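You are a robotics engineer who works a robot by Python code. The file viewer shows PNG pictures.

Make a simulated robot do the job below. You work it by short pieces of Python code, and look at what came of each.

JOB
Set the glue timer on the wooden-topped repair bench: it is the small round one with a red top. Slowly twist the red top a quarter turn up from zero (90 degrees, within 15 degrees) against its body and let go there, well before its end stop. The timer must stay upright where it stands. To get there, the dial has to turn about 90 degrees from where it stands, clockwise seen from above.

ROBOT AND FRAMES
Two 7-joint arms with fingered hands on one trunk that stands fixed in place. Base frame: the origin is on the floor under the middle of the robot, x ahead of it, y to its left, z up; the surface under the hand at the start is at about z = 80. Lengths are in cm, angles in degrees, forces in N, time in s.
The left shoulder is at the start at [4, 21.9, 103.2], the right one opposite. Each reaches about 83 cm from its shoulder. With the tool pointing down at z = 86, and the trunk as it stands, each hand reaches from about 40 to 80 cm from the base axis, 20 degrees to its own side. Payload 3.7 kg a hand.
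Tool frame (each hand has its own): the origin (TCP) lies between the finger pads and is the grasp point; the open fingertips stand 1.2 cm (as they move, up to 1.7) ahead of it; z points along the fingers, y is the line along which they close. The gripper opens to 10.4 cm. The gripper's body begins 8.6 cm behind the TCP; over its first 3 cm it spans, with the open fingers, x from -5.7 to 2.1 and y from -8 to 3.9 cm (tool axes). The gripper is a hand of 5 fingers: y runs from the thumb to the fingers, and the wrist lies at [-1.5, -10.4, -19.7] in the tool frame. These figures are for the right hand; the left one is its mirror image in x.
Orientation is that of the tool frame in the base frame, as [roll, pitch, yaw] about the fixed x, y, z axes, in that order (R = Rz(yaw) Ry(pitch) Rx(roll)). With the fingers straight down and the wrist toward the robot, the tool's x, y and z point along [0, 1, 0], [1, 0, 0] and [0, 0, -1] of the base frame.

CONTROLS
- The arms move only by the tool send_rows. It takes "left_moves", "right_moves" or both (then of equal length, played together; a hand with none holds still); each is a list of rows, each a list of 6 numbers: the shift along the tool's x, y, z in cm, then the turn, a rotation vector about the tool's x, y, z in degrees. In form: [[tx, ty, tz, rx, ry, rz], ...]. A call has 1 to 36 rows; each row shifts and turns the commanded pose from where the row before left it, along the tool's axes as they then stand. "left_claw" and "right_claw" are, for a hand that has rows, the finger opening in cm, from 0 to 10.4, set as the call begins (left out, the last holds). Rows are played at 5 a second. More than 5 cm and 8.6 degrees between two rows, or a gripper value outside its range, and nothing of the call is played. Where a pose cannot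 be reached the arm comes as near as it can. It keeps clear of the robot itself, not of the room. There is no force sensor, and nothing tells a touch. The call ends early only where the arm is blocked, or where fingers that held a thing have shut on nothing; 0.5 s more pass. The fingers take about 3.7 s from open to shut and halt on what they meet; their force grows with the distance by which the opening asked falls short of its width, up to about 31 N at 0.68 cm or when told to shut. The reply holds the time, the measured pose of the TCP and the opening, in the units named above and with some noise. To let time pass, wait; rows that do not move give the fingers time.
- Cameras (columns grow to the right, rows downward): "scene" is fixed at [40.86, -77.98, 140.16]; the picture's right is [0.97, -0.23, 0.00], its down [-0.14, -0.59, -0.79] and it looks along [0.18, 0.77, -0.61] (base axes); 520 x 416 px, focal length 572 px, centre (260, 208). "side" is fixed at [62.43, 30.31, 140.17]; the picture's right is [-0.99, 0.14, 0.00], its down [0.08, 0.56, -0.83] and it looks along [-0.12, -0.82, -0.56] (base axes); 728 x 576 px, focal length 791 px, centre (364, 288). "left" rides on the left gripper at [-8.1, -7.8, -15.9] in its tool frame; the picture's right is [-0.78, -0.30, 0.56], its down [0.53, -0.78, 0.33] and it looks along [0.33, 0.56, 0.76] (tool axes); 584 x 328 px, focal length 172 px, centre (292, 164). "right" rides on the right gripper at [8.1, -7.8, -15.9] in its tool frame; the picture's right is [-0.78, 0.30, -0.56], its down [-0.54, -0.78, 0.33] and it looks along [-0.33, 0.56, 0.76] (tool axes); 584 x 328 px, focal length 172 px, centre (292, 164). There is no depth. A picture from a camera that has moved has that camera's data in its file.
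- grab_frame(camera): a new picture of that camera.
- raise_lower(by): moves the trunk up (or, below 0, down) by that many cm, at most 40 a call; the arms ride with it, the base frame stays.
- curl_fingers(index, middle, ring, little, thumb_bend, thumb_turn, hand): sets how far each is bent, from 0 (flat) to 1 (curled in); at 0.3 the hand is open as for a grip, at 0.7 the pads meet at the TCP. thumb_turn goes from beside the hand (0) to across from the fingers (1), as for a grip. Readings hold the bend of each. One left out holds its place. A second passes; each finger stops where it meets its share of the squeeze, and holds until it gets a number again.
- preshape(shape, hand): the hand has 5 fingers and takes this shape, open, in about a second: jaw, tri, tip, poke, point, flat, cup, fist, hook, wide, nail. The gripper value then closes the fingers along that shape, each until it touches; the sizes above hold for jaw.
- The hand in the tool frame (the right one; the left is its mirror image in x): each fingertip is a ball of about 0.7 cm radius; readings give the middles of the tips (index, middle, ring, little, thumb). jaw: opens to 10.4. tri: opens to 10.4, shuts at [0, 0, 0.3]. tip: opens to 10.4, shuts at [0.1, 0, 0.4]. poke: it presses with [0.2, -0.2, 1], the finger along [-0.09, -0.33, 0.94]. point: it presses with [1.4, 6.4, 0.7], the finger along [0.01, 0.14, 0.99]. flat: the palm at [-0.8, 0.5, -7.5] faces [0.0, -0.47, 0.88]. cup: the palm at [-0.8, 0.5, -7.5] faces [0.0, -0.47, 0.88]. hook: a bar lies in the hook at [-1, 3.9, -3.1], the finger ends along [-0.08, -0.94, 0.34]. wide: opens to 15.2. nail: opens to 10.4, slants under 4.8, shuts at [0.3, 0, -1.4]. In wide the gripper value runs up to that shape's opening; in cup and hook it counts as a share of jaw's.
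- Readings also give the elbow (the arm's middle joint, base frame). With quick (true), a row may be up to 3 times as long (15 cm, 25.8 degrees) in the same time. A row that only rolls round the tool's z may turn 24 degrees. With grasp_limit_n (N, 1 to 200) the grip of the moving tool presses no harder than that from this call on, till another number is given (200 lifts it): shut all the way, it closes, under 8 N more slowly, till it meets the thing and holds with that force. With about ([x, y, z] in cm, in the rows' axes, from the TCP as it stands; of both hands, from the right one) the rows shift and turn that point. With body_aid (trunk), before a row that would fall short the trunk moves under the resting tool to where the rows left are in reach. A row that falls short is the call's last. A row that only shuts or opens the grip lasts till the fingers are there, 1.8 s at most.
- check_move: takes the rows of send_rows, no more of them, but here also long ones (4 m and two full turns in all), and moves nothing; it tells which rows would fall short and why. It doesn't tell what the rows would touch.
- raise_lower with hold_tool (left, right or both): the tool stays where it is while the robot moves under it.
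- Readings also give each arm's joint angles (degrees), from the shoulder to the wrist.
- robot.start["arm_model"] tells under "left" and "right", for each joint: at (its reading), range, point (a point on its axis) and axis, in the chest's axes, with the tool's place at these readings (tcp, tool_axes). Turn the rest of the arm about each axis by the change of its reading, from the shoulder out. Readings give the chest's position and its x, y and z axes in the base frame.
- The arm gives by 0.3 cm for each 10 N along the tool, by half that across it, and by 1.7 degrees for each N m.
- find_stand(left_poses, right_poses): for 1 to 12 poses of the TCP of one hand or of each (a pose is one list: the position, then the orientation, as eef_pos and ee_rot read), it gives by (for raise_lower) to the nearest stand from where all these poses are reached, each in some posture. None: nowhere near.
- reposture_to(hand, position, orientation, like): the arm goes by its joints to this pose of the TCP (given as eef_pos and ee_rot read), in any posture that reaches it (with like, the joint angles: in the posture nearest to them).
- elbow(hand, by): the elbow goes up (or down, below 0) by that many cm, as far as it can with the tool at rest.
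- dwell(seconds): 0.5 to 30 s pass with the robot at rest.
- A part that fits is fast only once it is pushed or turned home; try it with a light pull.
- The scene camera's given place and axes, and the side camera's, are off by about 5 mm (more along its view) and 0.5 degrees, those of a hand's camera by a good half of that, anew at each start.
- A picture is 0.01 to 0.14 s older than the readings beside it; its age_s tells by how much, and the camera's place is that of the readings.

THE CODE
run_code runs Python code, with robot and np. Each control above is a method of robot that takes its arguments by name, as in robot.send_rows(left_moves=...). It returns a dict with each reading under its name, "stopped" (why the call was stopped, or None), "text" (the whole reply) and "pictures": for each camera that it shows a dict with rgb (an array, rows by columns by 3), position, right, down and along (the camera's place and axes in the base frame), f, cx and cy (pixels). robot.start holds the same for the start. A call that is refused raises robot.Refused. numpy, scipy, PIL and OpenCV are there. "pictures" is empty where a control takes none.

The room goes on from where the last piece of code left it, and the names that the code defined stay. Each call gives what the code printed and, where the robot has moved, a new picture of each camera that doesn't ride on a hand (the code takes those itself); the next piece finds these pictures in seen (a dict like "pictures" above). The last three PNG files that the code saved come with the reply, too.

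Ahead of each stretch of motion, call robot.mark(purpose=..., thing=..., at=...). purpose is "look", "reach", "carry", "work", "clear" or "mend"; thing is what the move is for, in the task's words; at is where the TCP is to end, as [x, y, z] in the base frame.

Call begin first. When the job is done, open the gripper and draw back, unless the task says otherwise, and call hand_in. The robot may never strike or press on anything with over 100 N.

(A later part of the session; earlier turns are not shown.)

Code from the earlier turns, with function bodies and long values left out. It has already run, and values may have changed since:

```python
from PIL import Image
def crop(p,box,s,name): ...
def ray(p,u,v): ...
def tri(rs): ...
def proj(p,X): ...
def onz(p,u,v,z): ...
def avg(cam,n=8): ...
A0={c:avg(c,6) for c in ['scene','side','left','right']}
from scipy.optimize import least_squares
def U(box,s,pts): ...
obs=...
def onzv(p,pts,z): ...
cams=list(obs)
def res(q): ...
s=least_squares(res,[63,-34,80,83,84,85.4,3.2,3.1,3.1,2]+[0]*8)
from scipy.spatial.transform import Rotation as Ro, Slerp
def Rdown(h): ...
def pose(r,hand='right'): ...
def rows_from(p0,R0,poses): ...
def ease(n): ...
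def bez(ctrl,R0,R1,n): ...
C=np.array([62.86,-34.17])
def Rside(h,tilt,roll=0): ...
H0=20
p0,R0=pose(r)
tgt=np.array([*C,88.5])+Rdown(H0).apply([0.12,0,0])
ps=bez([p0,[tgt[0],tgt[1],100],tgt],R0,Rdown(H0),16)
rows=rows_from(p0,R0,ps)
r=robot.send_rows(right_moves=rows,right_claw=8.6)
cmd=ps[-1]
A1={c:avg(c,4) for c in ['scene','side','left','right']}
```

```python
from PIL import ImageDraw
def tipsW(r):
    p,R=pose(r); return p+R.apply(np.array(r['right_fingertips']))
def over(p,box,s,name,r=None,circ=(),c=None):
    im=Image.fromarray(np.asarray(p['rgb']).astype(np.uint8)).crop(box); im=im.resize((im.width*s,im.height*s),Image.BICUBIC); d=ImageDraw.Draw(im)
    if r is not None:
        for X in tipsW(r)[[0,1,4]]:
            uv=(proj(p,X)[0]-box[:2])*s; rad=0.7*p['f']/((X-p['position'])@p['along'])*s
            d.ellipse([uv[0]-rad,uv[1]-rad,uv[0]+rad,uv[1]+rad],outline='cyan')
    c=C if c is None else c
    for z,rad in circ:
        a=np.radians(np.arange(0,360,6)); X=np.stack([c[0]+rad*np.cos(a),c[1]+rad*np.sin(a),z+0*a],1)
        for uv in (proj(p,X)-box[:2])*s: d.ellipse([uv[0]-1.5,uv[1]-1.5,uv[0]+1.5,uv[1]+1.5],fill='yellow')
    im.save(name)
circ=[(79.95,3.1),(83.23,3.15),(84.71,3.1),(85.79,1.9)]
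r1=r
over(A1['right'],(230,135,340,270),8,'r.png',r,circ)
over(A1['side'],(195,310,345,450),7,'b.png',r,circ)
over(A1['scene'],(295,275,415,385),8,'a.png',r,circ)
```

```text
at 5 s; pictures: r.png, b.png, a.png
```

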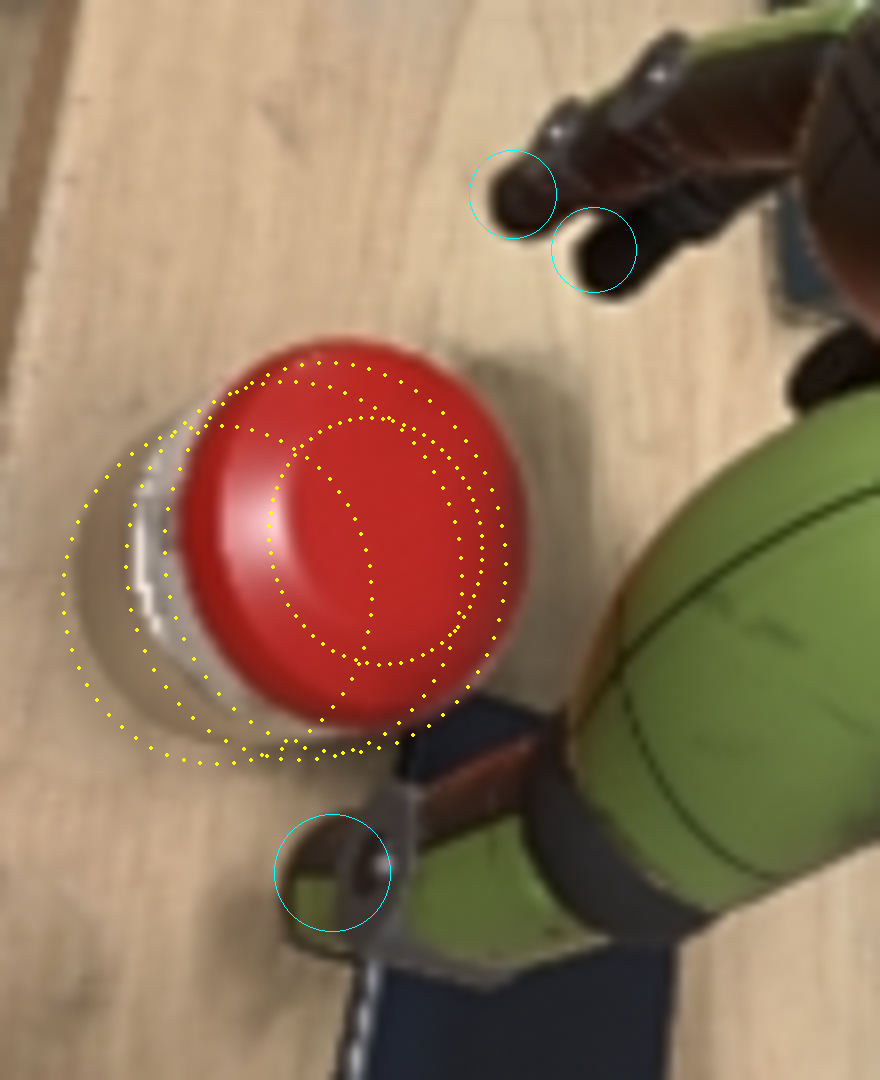

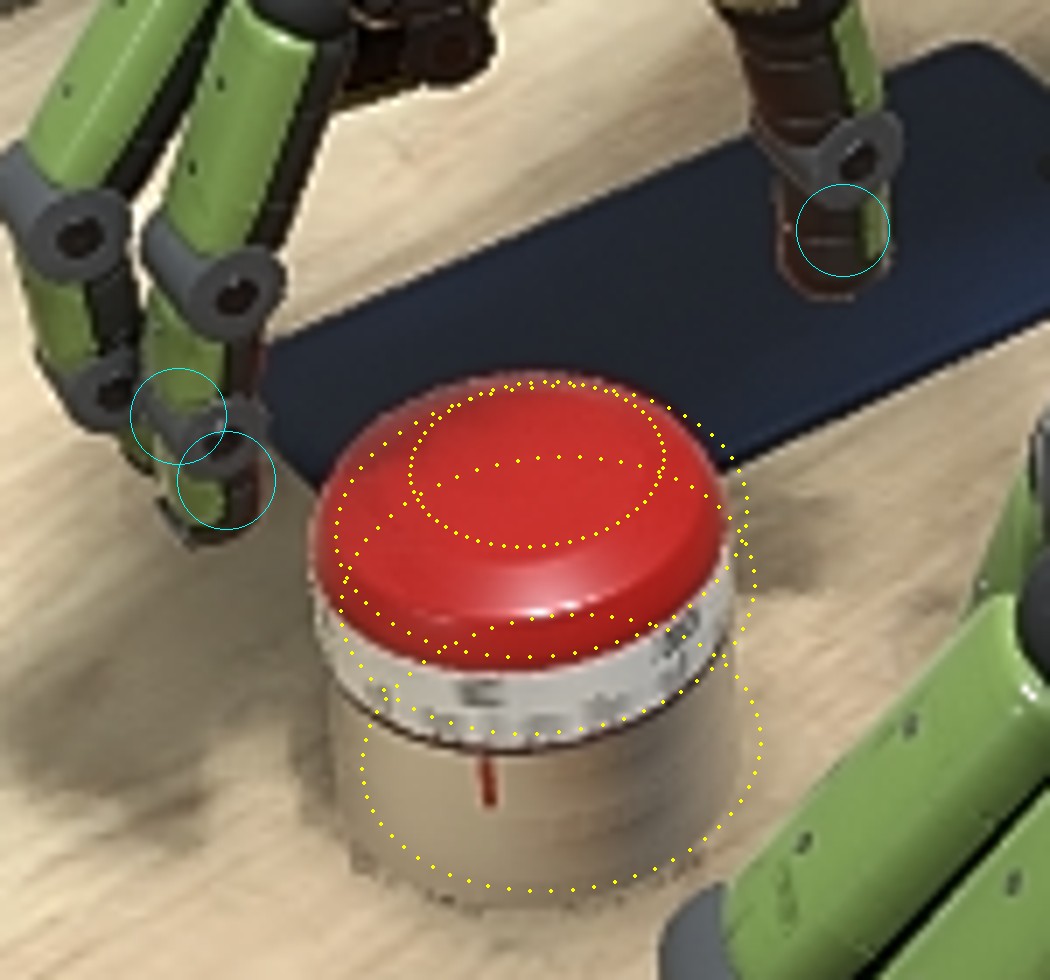

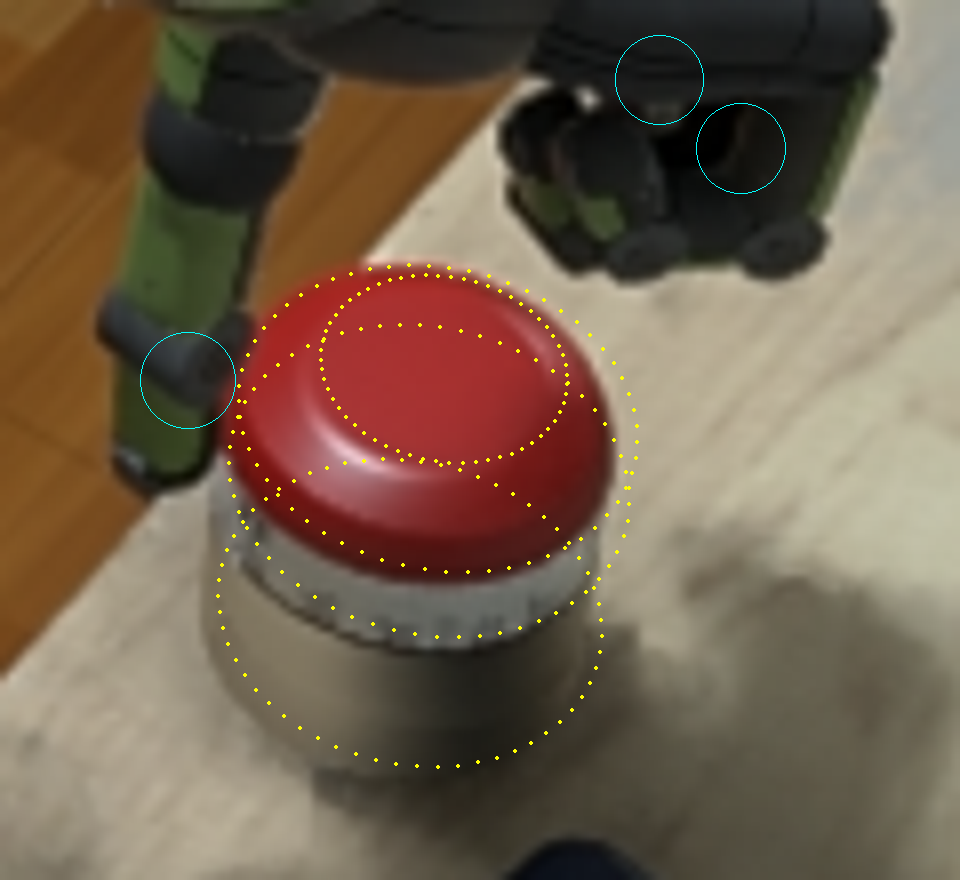

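```python
obs1={'red':U((230,135),8,[(215,400),(185,470),(181,540),(200,615),(245,680),(300,717),(360,729)]),
      'base':U((230,135),8,[(100,475),(75,560),(88,640),(140,712),(200,742)]),
      'seam':U((230,135),8,[(133,520),(138,600),(170,665),(230,722)])}
views=[(k,A0[k],obs[k]) for k in cams]+[('right',A1['right'],obs1)]
TW=tipsW(r1)
tipobs=[('right',0,U((230,135),8,[(532,198)])[0],.08),('right',1,U((230,135),8,[(620,257)])[0],.08),('right',4,U((230,135),8,[(342,885)])[0],.15),
 ('side',0,U((195,310),7,[(210,495)])[0],.1),('side',4,U((195,310),7,[(833,243)])[0],.15),('scene',4,U((295,275),8,[(163,435)])[0],.2),
 ('left',0,U((384,0),5,[(346,296)])[0],.12),('left',4,U((384,0),5,[(868,333)])[0],.2)]
def adj(p,e):
    M=np.stack([p['right'],p['down'],p['along']],1); q=dict(p); q['position']=p['position']+M@e[:3]
    M2=M@Ro.from_rotvec(e[3:],degrees=True).as_matrix(); q['right'],q['down'],q['along']=M2.T; return q
def res2(q):
    c=q[:2]; zs=dict(base=q[2],seam=q[3],red=q[4],top=q[5]); rs=dict(base=q[6],seam=q[7],red=q[8],top=q[9]); out=[]
    E={k:q[10+6*i:16+6*i] for i,k in enumerate(cams)}
    for k,p,o in views:
        p=adj(p,E[k])
        for n,pts in o.items():
            X=onzv(p,pts,zs[n]); out+=list((np.linalg.norm(X[:,:2]-c,axis=1)-rs[n])/0.08)
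    for k,i,uv,sg in tipobs:
        p=adj(A1[k],E[k]); D=(TW[i]-p['position'])@p['along']
        out+=list((proj(p,TW[i])[0]-uv)*D/p['f']/sg)
    for k in cams:
        f=0.55 if k in('left','right') else 1
        out+=list(E[k]/(f*np.array([.35,.35,.7,.35,.35,.35])))
    return out
s2=least_squares(res2,list(s.x[:10])+[0]*24)
print(s2.x[:10].round(2),s2.cost); print(s2.x[10:].reshape(4,6).round(2))
print(np.sqrt(np.diag(np.linalg.inv(s2.jac.T@s2.jac)))[:10].round(2))
E={k:s2.x[10+6*i:16+6*i] for i,k in enumerate(cams)}
q=s2.x; C2=q[:2]; circ=[(q[2],q[6]),(q[3],q[7]),(q[4],q[8]),(q[5],q[9])]
over(adj(A1['right'],E['right']),(230,135,340,270),8,'r.png',r1,circ,C2)
over(adj(A1['side'],E['side']),(195,310,345,450),7,'b.png',r1,circ,C2)
over(adj(A1['left'],E['left']),(434,30,584,130),7,'a.png',r1,circ,C2)
print(A1['right']['position'],pose(r1)[0]+pose(r1)[1].apply([8.1,-7.8,-15.9]),cmd[0])
```

```text
[ 62.94 -33.72  80.37  83.68  85.08  86.17   3.03   3.18   3.02   1.89] 29.290959326162326
[[-0.04  0.04  0.47  0.18  0.11 -0.22]
 [ 0.17 -0.18  0.94  0.33  0.16 -0.1 ]
 [-0.2   0.09  0.37 -0.15 -0.18  0.07]
 [-0.26 -0.05  0.25 -0.02 -0.06 -0.03]]
[0.06 0.06 0.13 0.13 0.11 0.11 0.04 0.06 0.04 0.04]
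[ 52.79 -28.96 104.68] [ 52.73054731 -28.95018133 104.60583862] [ 62.81895758 -34.05723689  88.5       ]
at 5 s; pictures: r.png, b.png, a.png
```

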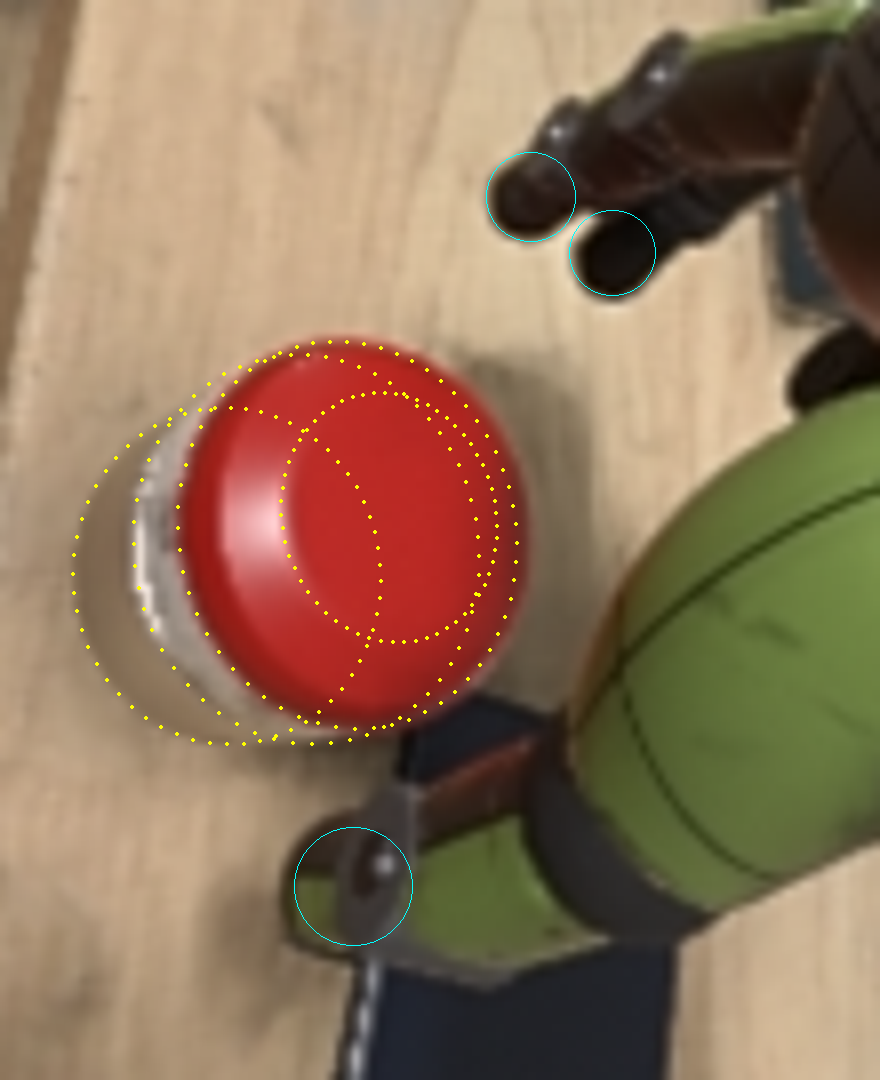

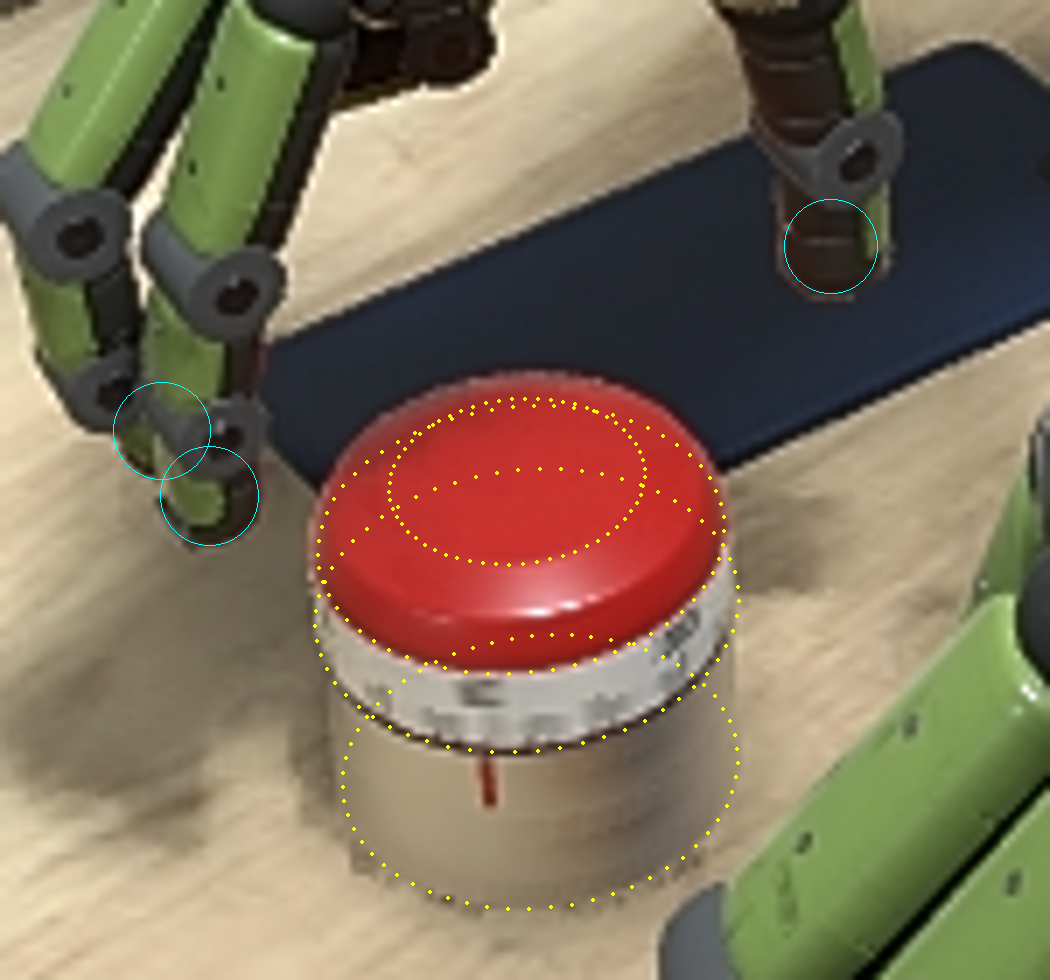

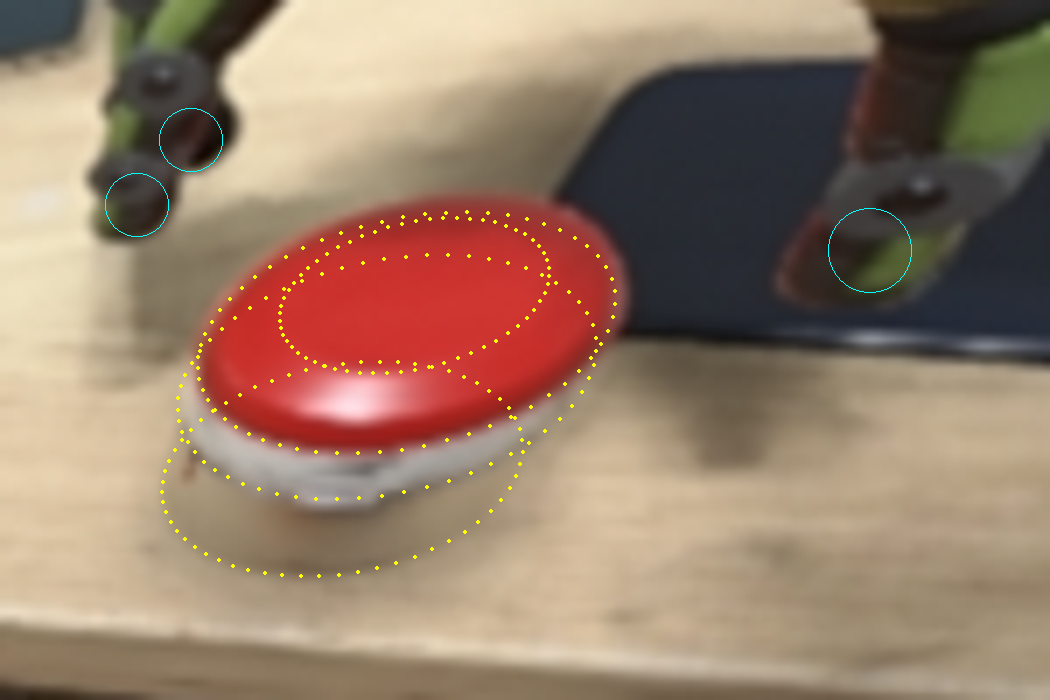

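```python
C=np.array([62.93,-33.77])
robot.mark(purpose='reach',thing='red top of the glue timer',at=[62.9,-33.8,85.25])
pm=np.array([62.87,-33.92,88.75]); Rm=Rdown(H0)
tgt=np.array([*C,85.25])+Rm.apply([0.03,-0.05,0])
rows=rows_from(pm,Rm,bez([pm,tgt],Rm,Rm,5))
r=robot.send_rows(right_moves=rows)
def show(r):
    print({k:v for k,v in r.items() if k.startswith('right') or k in('stopped','clock')})
show(r)
if r['stopped'] is None and np.linalg.norm(pose(r)[0]-tgt)<0.3:
    r=robot.send_rows(right_moves=[[0]*6],right_claw=0,grasp_limit_n=12); show(r)
A2={c:avg(c,4) for c in ['scene','side','left','right']}; r2=r
over(adj(A2['right'],E['right']),(230,135,340,270),8,'r.png',r,circ[1:3],C2)
over(adj(A2['side'],E['side']),(215,345,325,450),9,'b.png',r,circ[1:3],C2)
over(adj(A2['left'],E['left']),(434,30,584,130),7,'a.png')
```

```text
{'stopped': None, 'clock': 6.3, 'right_eef_pos': [62.84, -34.0, 85.4], 'right_ee_rot': [180.0, -0.1, 109.9], 'right_finger_gap': 8.59, 'right_shape': 'tri', 'right_bend': [0.37, 0.37, 0.95, 0.96, 0.37, 0.98], 'right_fingertips': [[0.85, 5.01, 0.39], [-0.91, 5.1, 0.47], [-2.43, -0.7, -5.51], [-3.6, -0.83, -6.26], [-0.03, -5.14, 0.24]], 'right_joint angles': [66.5, 44.7, -41.6, 70.6, 66.2, -75.3, -6.5], 'right_elbow': [25.8, -43.29, 95.27], "right joints allow a turn about the tool's z of": [130.0, -50.0]}
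{'stopped': None, 'clock': 8.4, 'right_eef_pos': [62.86, -33.98, 85.42], 'right_ee_rot': [180.0, -0.1, 109.9], 'right_finger_gap': 5.51, 'right_shape': 'tri', 'right_bend': [0.48, 0.49, 0.99, 1.0, 0.49, 1.0], 'right_fingertips': [[0.94, 3.51, 0.4], [-0.77, 3.57, 0.31], [-2.38, -0.7, -6.1], [-3.52, -0.72, -6.68], [0.04, -3.57, 0.31]], 'right_joint angles': [66.5, 44.7, -41.6, 70.6, 66.2, -75.3, -6.5], 'right_elbow': [25.8, -43.29, 95.27], "right joints allow a turn about the tool's z of": [130.0, -50.0]}
at 8 s; pictures: scene, side, r.png, b.png, a.png
```

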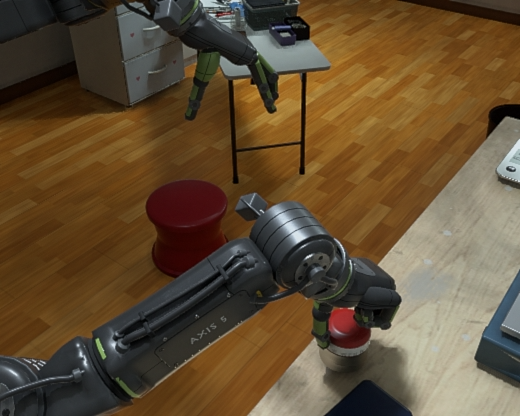

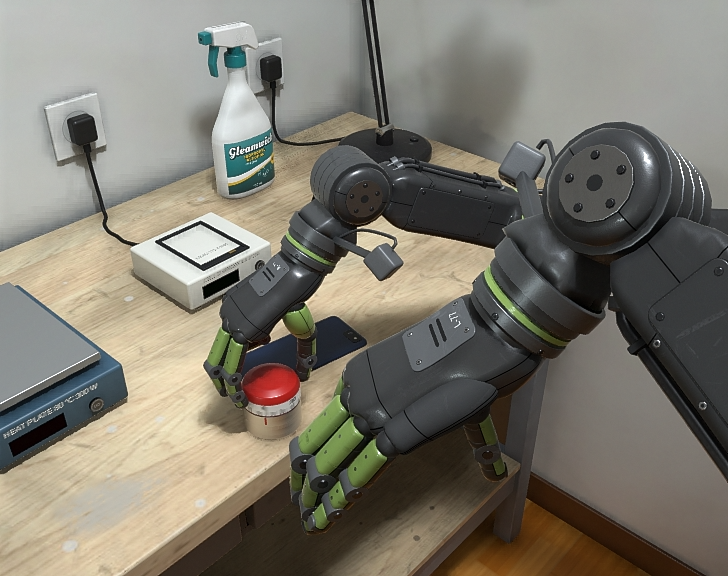

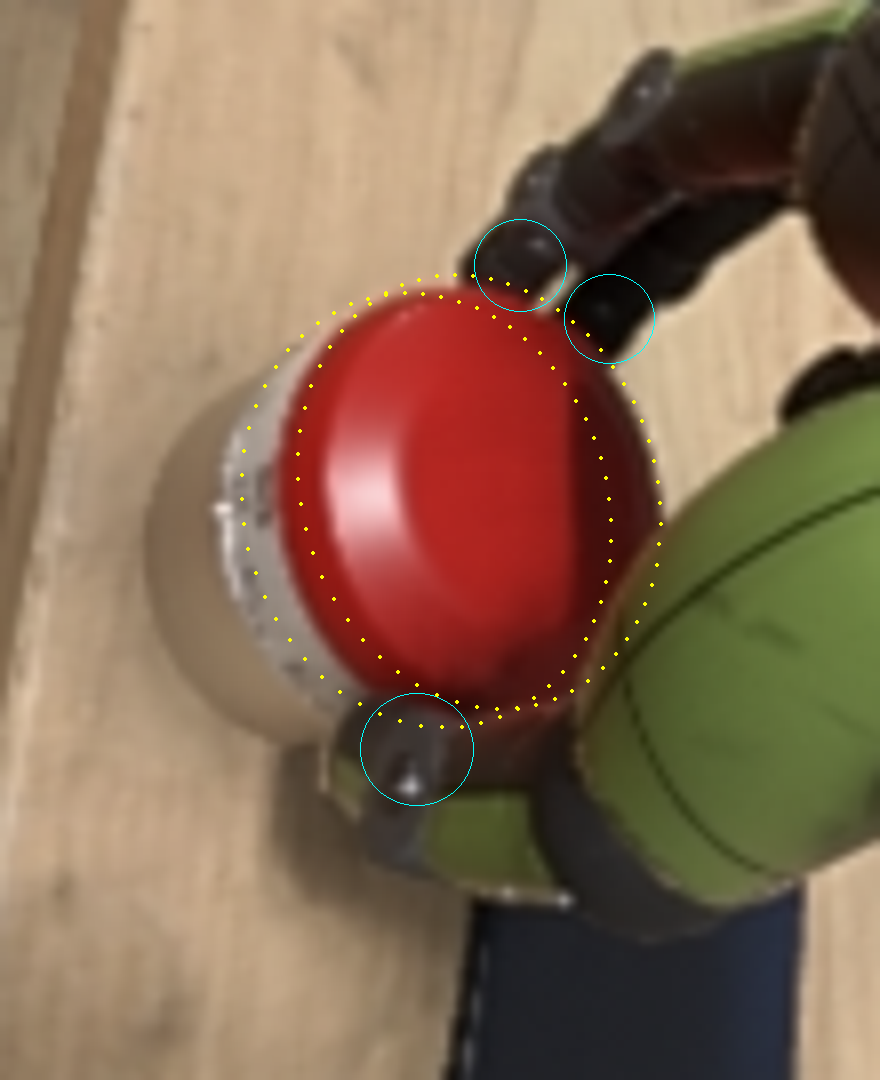

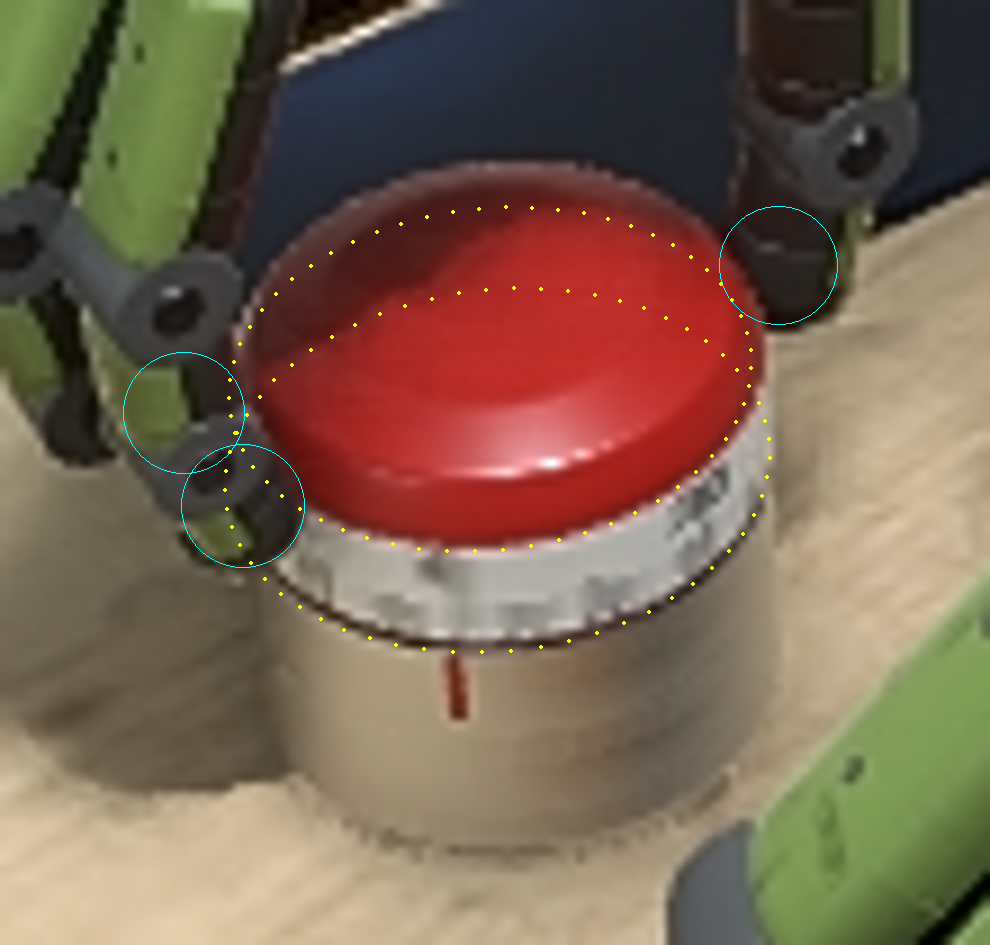

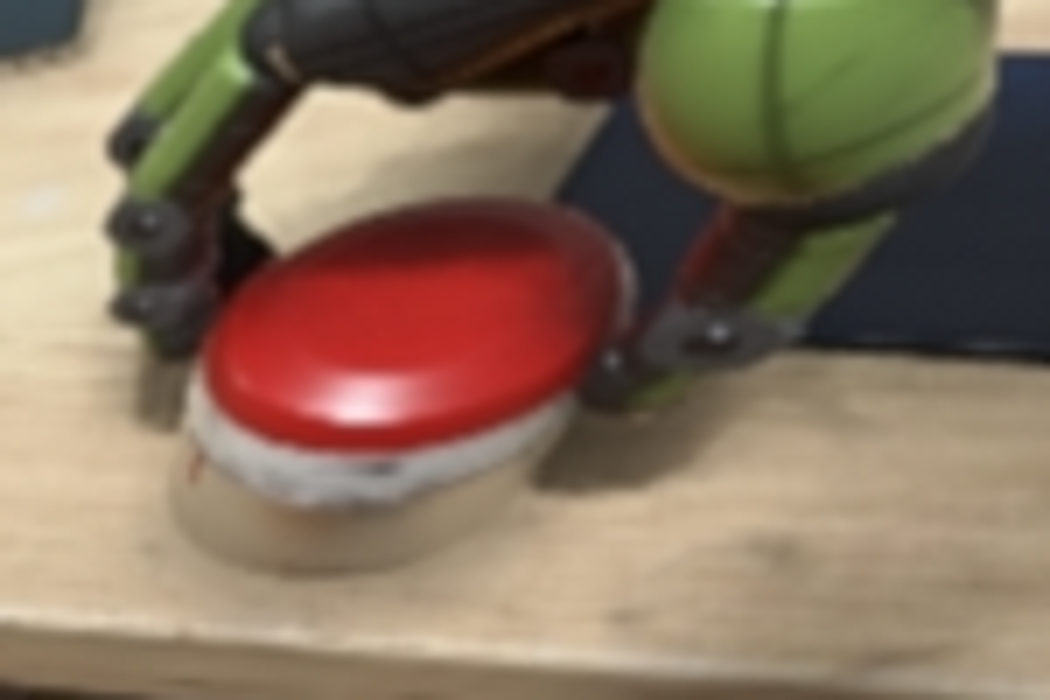

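```python
robot.mark(purpose='work',thing='red top of the glue timer',at=[62.85,-33.9,85.15])
rows=[[0,0,.12,0,0,0],[0,0,.13,0,0,1],[0,0,0,0,0,2]]+[[0,0,0,0,0,3]]*9
r=robot.send_rows(right_moves=rows,about=[0.12,0,0]); show(r)
A3={c:avg(c,4) for c in ['scene','side','left','right']}; r3=r
over(adj(A3['right'],E['right']),(230,135,340,270),8,'r.png')
over(adj(A3['side'],E['side']),(215,345,325,450),9,'b.png',r,circ[1:3],C2)
```

```text
{'stopped': None, 'clock': 11.3, 'right_eef_pos': [62.72, -33.79, 85.27], 'right_ee_rot': [179.6, 0.1, 79.8], 'right_finger_gap': 5.48, 'right_shape': 'tri', 'right_bend': [0.48, 0.49, 1.0, 1.0, 0.49, 1.0], 'right_fingertips': [[0.81, 3.49, 0.5], [-0.96, 3.46, 0.4], [-2.57, -0.51, -6.46], [-3.71, -0.55, -7.11], [0.04, -3.57, 0.31]], 'right_joint angles': [65.2, 43.8, -44.1, 80.3, 45.5, -81.4, 31.7], 'right_elbow': [26.31, -42.97, 94.43], "right joints allow a turn about the tool's z of": [100.0, -80.0]}
at 11 s; pictures: scene, side, r.png, b.png
```

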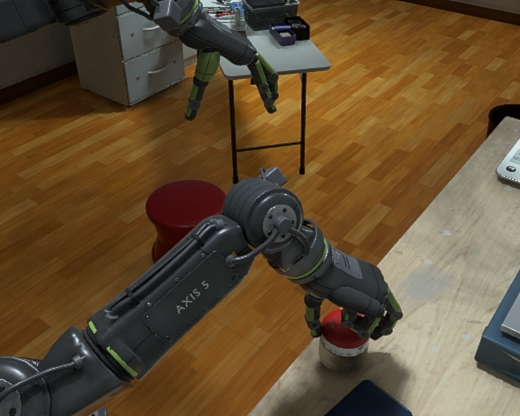

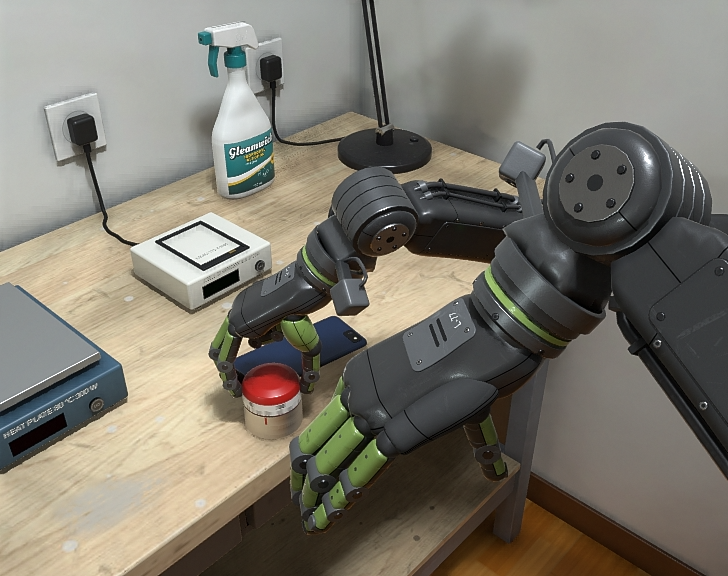

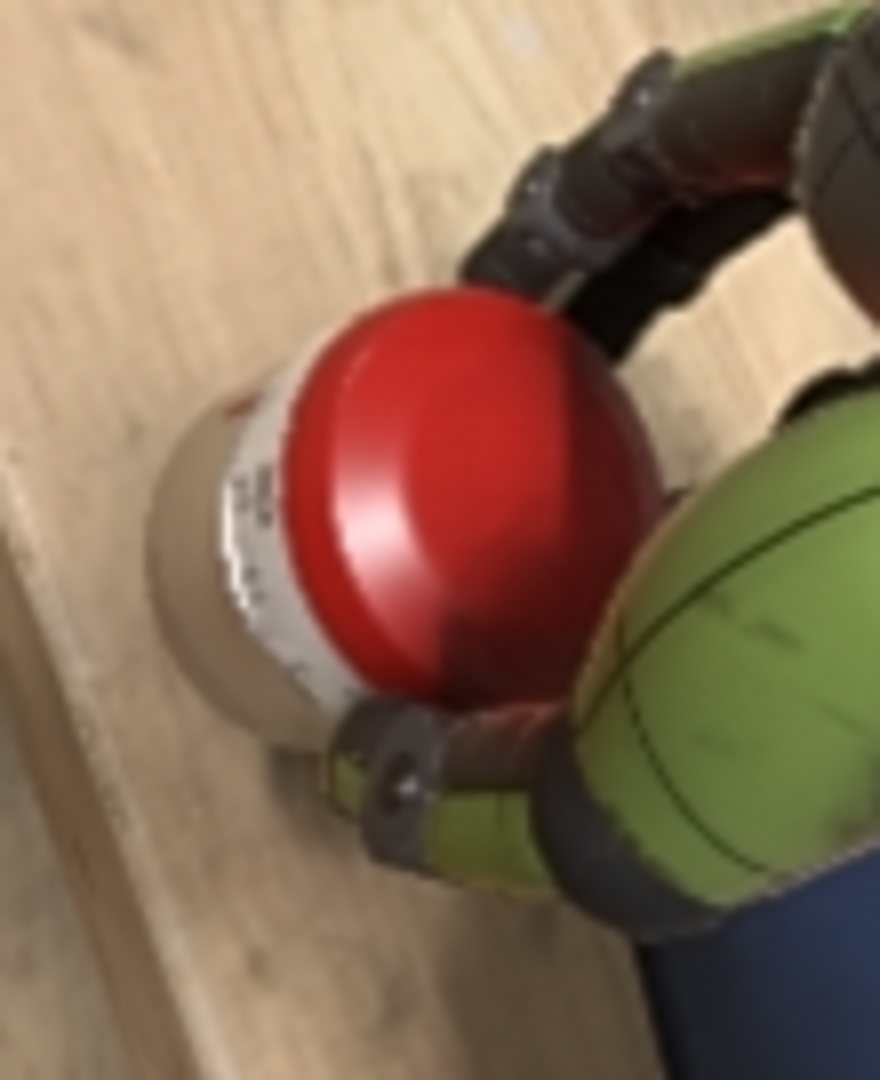

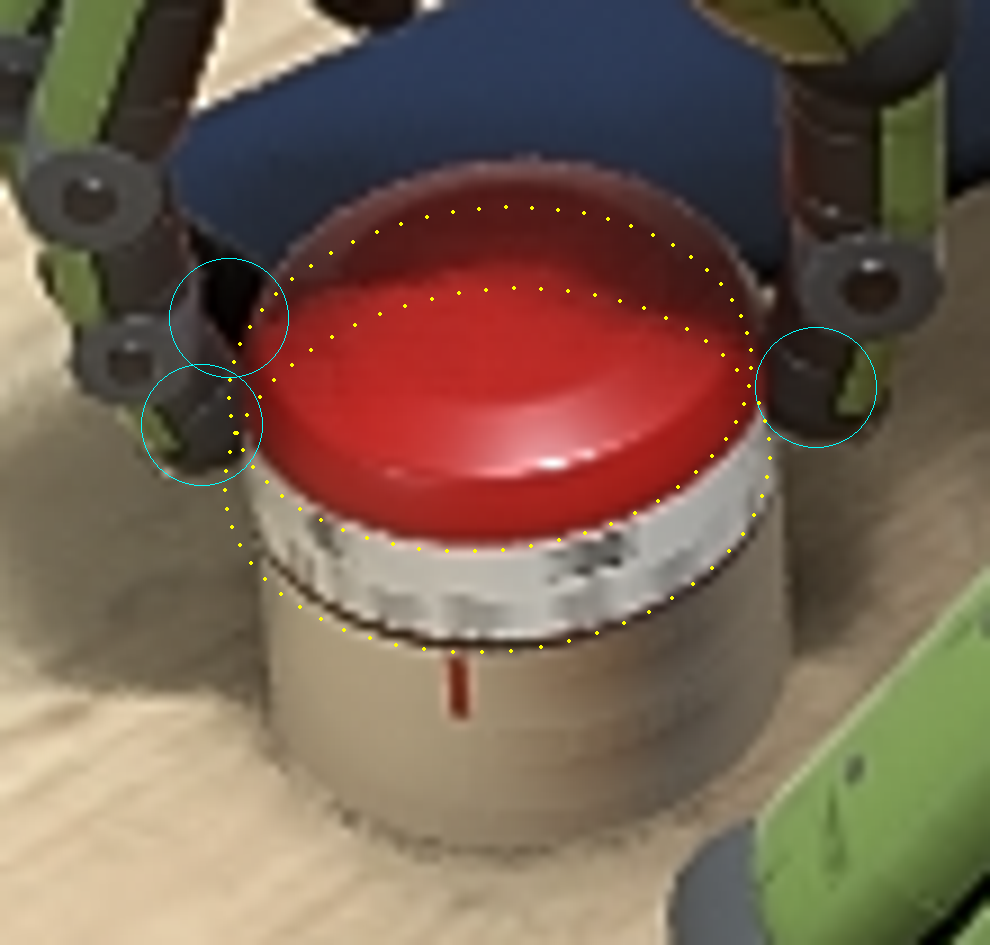

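```python
robot.mark(purpose='work',thing='red top of the glue timer',at=[62.7,-33.8,85.2])
rows=[[0,0,0,0,0,2]]+[[0,0,0,0,0,3]]*19+[[0,0,0,0,0,2]]
r=robot.send_rows(right_moves=rows,about=[0.05,0,0]); show(r)
A4={c:avg(c,4) for c in ['scene','side','left','right']}; r4=r
over(adj(A4['right'],E['right']),(230,135,340,270),8,'r.png')
over(adj(A4['side'],E['side']),(215,345,325,450),9,'b.png')
import cv2
def unwrap(p,c,a0=0,a1=180):
    a=np.radians(np.arange(a0,a1,0.2)); z=np.arange(85.8,81.8,-0.02)
    aa,zz=np.meshgrid(a,z); X=np.stack([c[0]+3.1*np.cos(aa),c[1]+3.1*np.sin(aa),zz],-1).reshape(-1,3)
    uv=(proj(p,X)-.5).reshape(*aa.shape,2).astype(np.float32)
    im=Image.fromarray(cv2.remap(p['rgb'].astype(np.float32),uv[...,0],uv[...,1],cv2.INTER_CUBIC).clip(0,255).astype(np.uint8)); d=ImageDraw.Draw(im)
    for t in range(a0,a1,10): d.line([(t-a0)*5,0,(t-a0)*5,8],fill='white'); d.text(((t-a0)*5-5,10),str(t),fill='white')
    return np.array(im)
Image.fromarray(np.vstack([unwrap(adj(A0['side'],E['side']),C2)]+[unwrap(adj(A['side'],E['side']),[62.72,-33.8]) for A in (A2,A3,A4)]+[unwrap(adj(A4['right'],E['right']),[62.72,-33.7])])).save('u.png')
```

```text
{'stopped': None, 'clock': 15.7, 'right_eef_pos': [62.69, -33.71, 85.23], 'right_ee_rot': [180.0, -0.5, 19.2], 'right_finger_gap': 5.44, 'right_shape': 'tri', 'right_bend': [0.49, 0.49, 1.0, 1.0, 0.5, 1.0], 'right_fingertips': [[0.88, 3.44, 0.34], [-0.96, 3.46, 0.4], [-2.57, -0.51, -6.46], [-3.71, -0.55, -7.11], [0.08, -3.68, 0.27]], 'right_joint angles': [71.4, 26.8, -47.0, 65.4, 18.5, -110.9, 81.8], 'right_elbow': [32.25, -34.86, 95.2], "right joints allow a turn about the tool's z of": [40.0, -140.0]}
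at 16 s; pictures: scene, side, r.png, b.png, u.png
```

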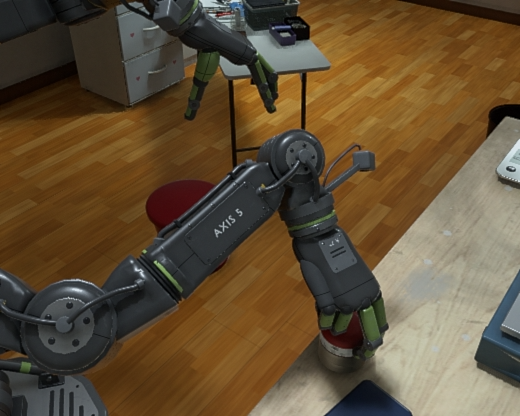

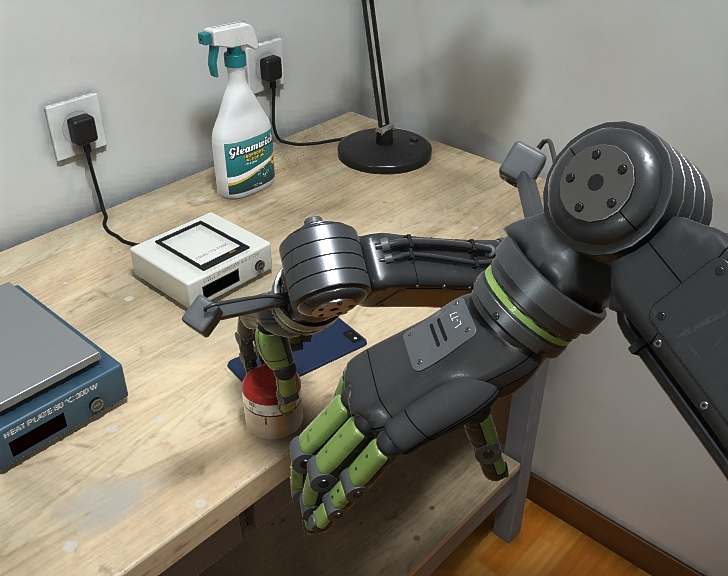

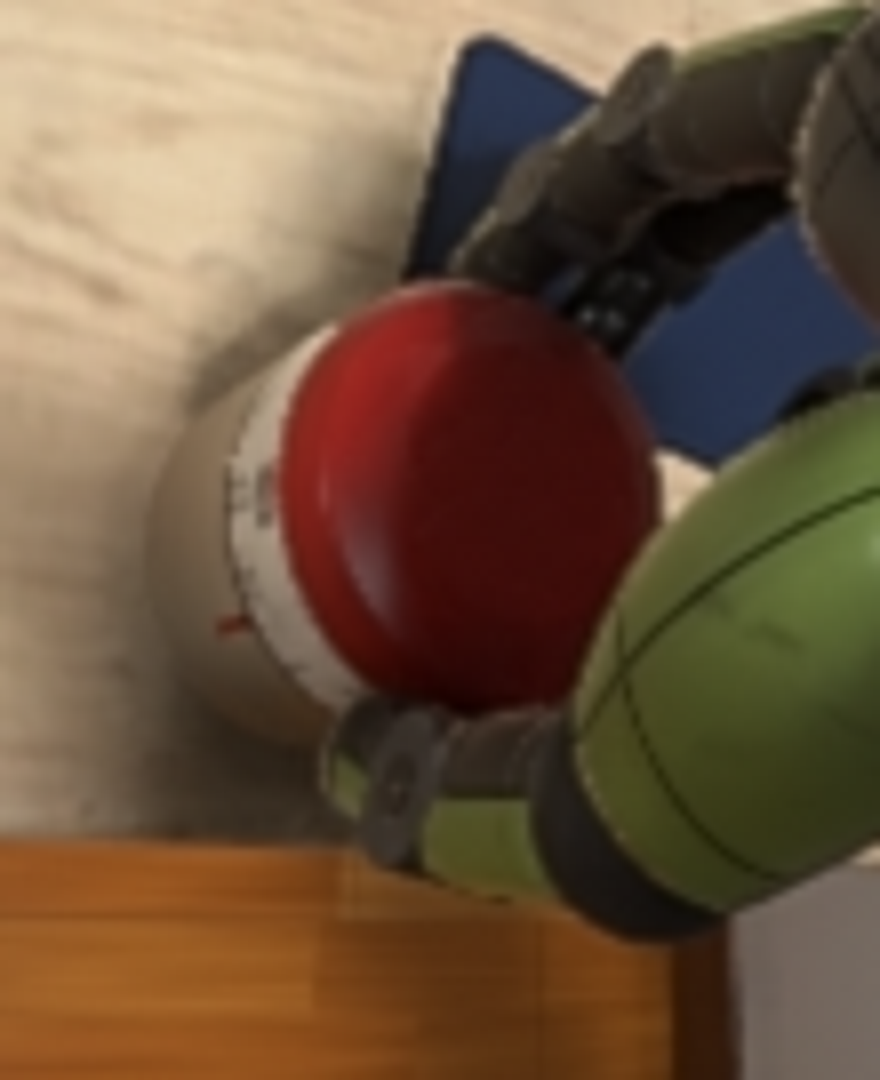

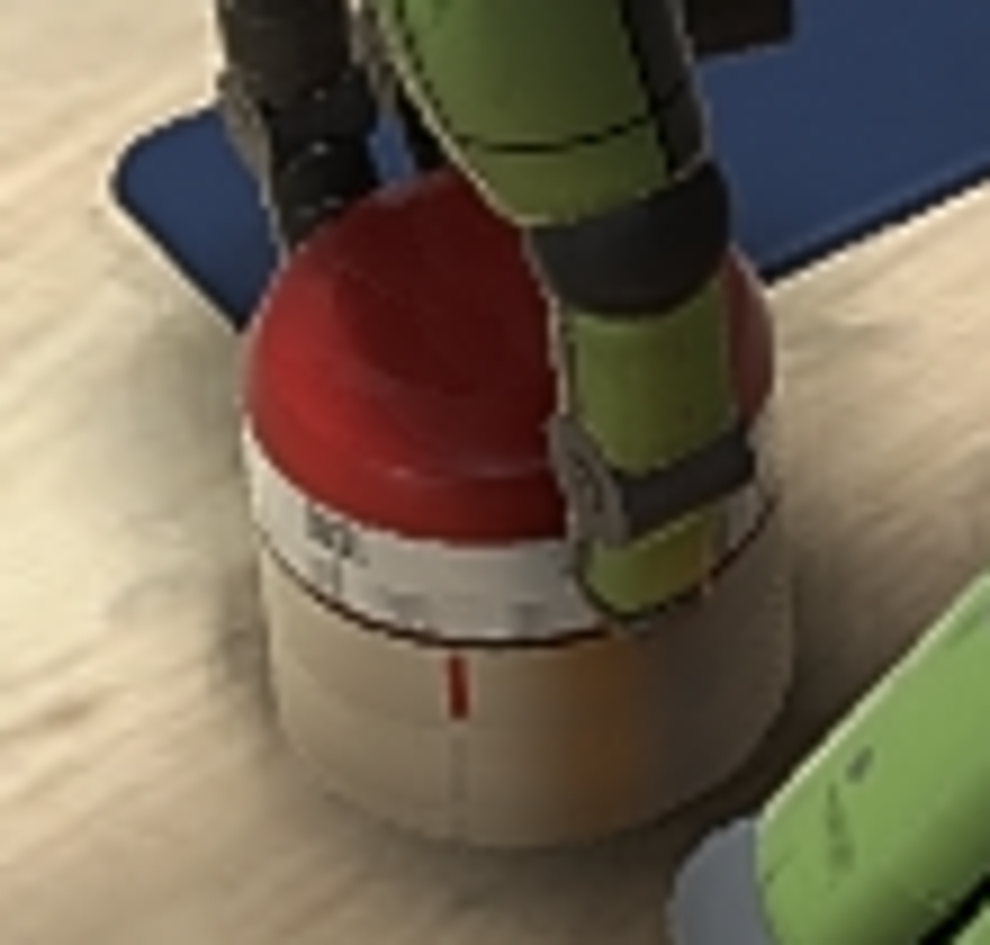

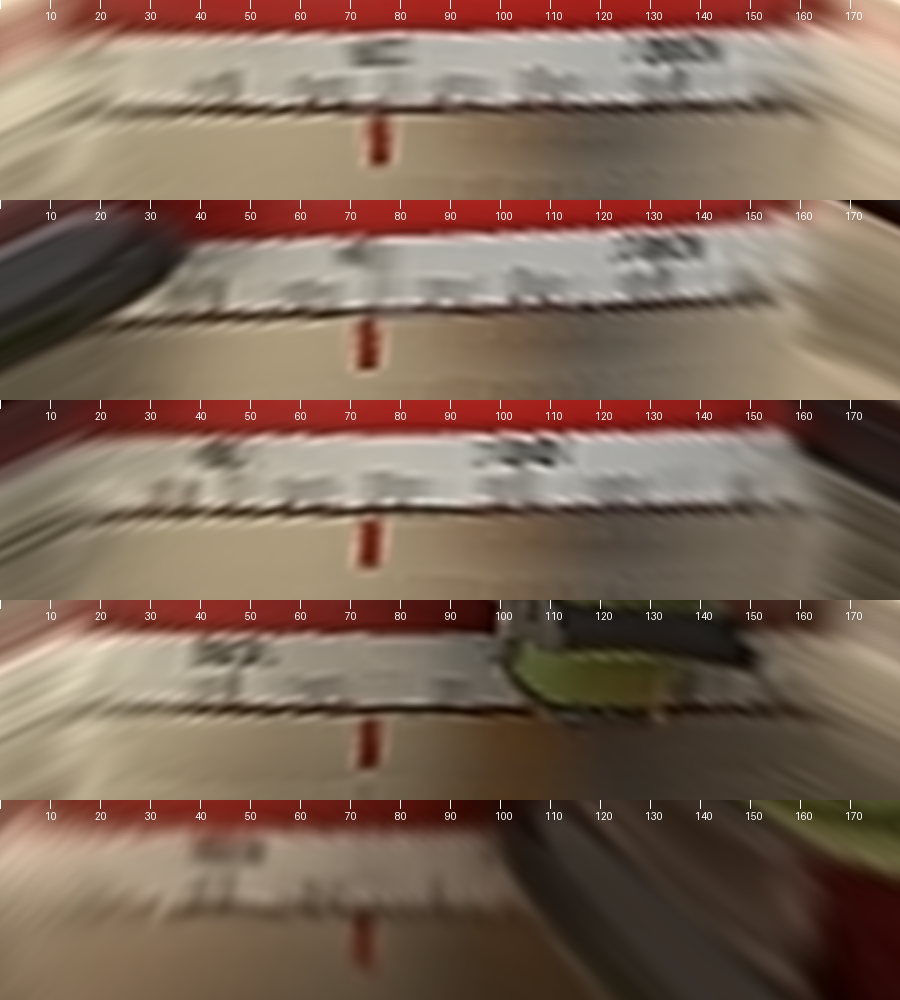

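```python
p0,R0=pose(r)
end=np.array([54.,-37.,98.])
n=14; ps=[]
sl=Slerp([0,1],Ro.concatenate([R0,Rdown(-35)]))
for (p,_),t in zip(bez([p0,p0+[0,0,8],p0+[0,0,12],end],R0,R0,n),ease(n)):
    ps.append((p,sl(float(np.clip((t-0.08)/0.92,0,1)))))
rows=rows_from(p0,R0,ps); print(np.array(rows).round(1))
ck=robot.check_move(right_moves=rows); print(ck['text'])
robot.mark(purpose='clear',thing='glue timer',at=[54,-37,98])
r=robot.send_rows(right_moves=[[0]*6],right_claw=9.0); show(r)
if r['right_finger_gap']>8 and 'every row is in reach' in ck['text']:
    r=robot.send_rows(right_moves=rows); show(r)
A5={c:avg(c,4) for c in ['scene','side','left','right']}; r5=r
over(adj(A5['side'],E['side']),(215,345,325,450),9,'b.png')
Image.fromarray(np.vstack([unwrap(adj(A0['side'],E['side']),C2)]+[unwrap(adj(A['side'],E['side']),[62.72,-33.8]) for A in (A4,A5)])).save('u.png')
```

```text
[[ 0.   0.  -0.3  0.   0.   0. ]
 [ 0.   0.  -0.9  0.   0.   0. ]
 [-0.   0.  -1.4  0.  -0.  -1.5]
 [-0.   0.  -1.6  0.  -0.  -3.1]
 [-0.1 -0.  -1.7  0.  -0.  -3.6]
 [-0.3 -0.  -1.6  0.  -0.1 -4. ]
 [-0.6 -0.1 -1.5  0.  -0.1 -4.1]
 [-0.9 -0.2 -1.2  0.  -0.1 -4.1]
 [-1.2 -0.4 -0.9  0.  -0.1 -4. ]
 [-1.4 -0.6 -0.7  0.  -0.  -3.6]
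 [-1.4 -0.7 -0.4  0.  -0.  -3.1]
 [-1.3 -0.7 -0.3  0.  -0.  -2.4]
 [-0.9 -0.6 -0.1  0.  -0.  -1.6]
 [-0.3 -0.2 -0.   0.  -0.  -0.6]]
every row is in reach
right fingertips at the last pose, as now bent (base frame): [[57.4, -38.3, 97.4], [56.4, -39.8, 97.4], [52.3, -38.8, 104.3], [51.5, -39.7, 104.9], [51.2, -34.9, 97.5]]
{'stopped': None, 'clock': 17.0, 'right_eef_pos': [62.69, -33.77, 84.96], 'right_ee_rot': [-180.0, -0.3, 19.1], 'right_finger_gap': 9.15, 'right_shape': 'tri', 'right_bend': [0.35, 0.35, 0.96, 0.98, 0.35, 0.98], 'right_fingertips': [[0.79, 5.15, 0.46], [-0.96, 5.17, 0.36], [-2.42, -0.59, -5.81], [-3.57, -0.82, -6.42], [-0.02, -5.26, 0.27]], 'right_joint angles': [71.2, 26.7, -47.0, 65.3, 18.5, -110.9, 81.9], 'right_elbow': [31.85, -34.79, 95.15], "right joints allow a turn about the tool's z of": [40.0, -140.0]}
{'stopped': None, 'clock': 20.2, 'right_eef_pos': [53.98, -37.02, 97.86], 'right_ee_rot': [-179.9, 0.4, 54.9], 'right_finger_gap': 9.17, 'right_shape': 'tri', 'right_bend': [0.35, 0.35, 0.95, 0.96, 0.35, 0.98], 'right_fingertips': [[0.79, 5.15, 0.46], [-0.96, 5.17, 0.36], [-2.44, -0.65, -5.56], [-3.67, -0.85, -6.23], [-0.02, -5.26, 0.27]], 'right_joint angles': [81.0, 51.5, -47.9, 94.7, 48.2, -109.8, 56.6], 'right_elbow': [24.97, -45.8, 101.02], "right joints allow a turn about the tool's z of": [90.0, -120.0]}
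at 20 s; pictures: scene, side, b.png, u.png
```

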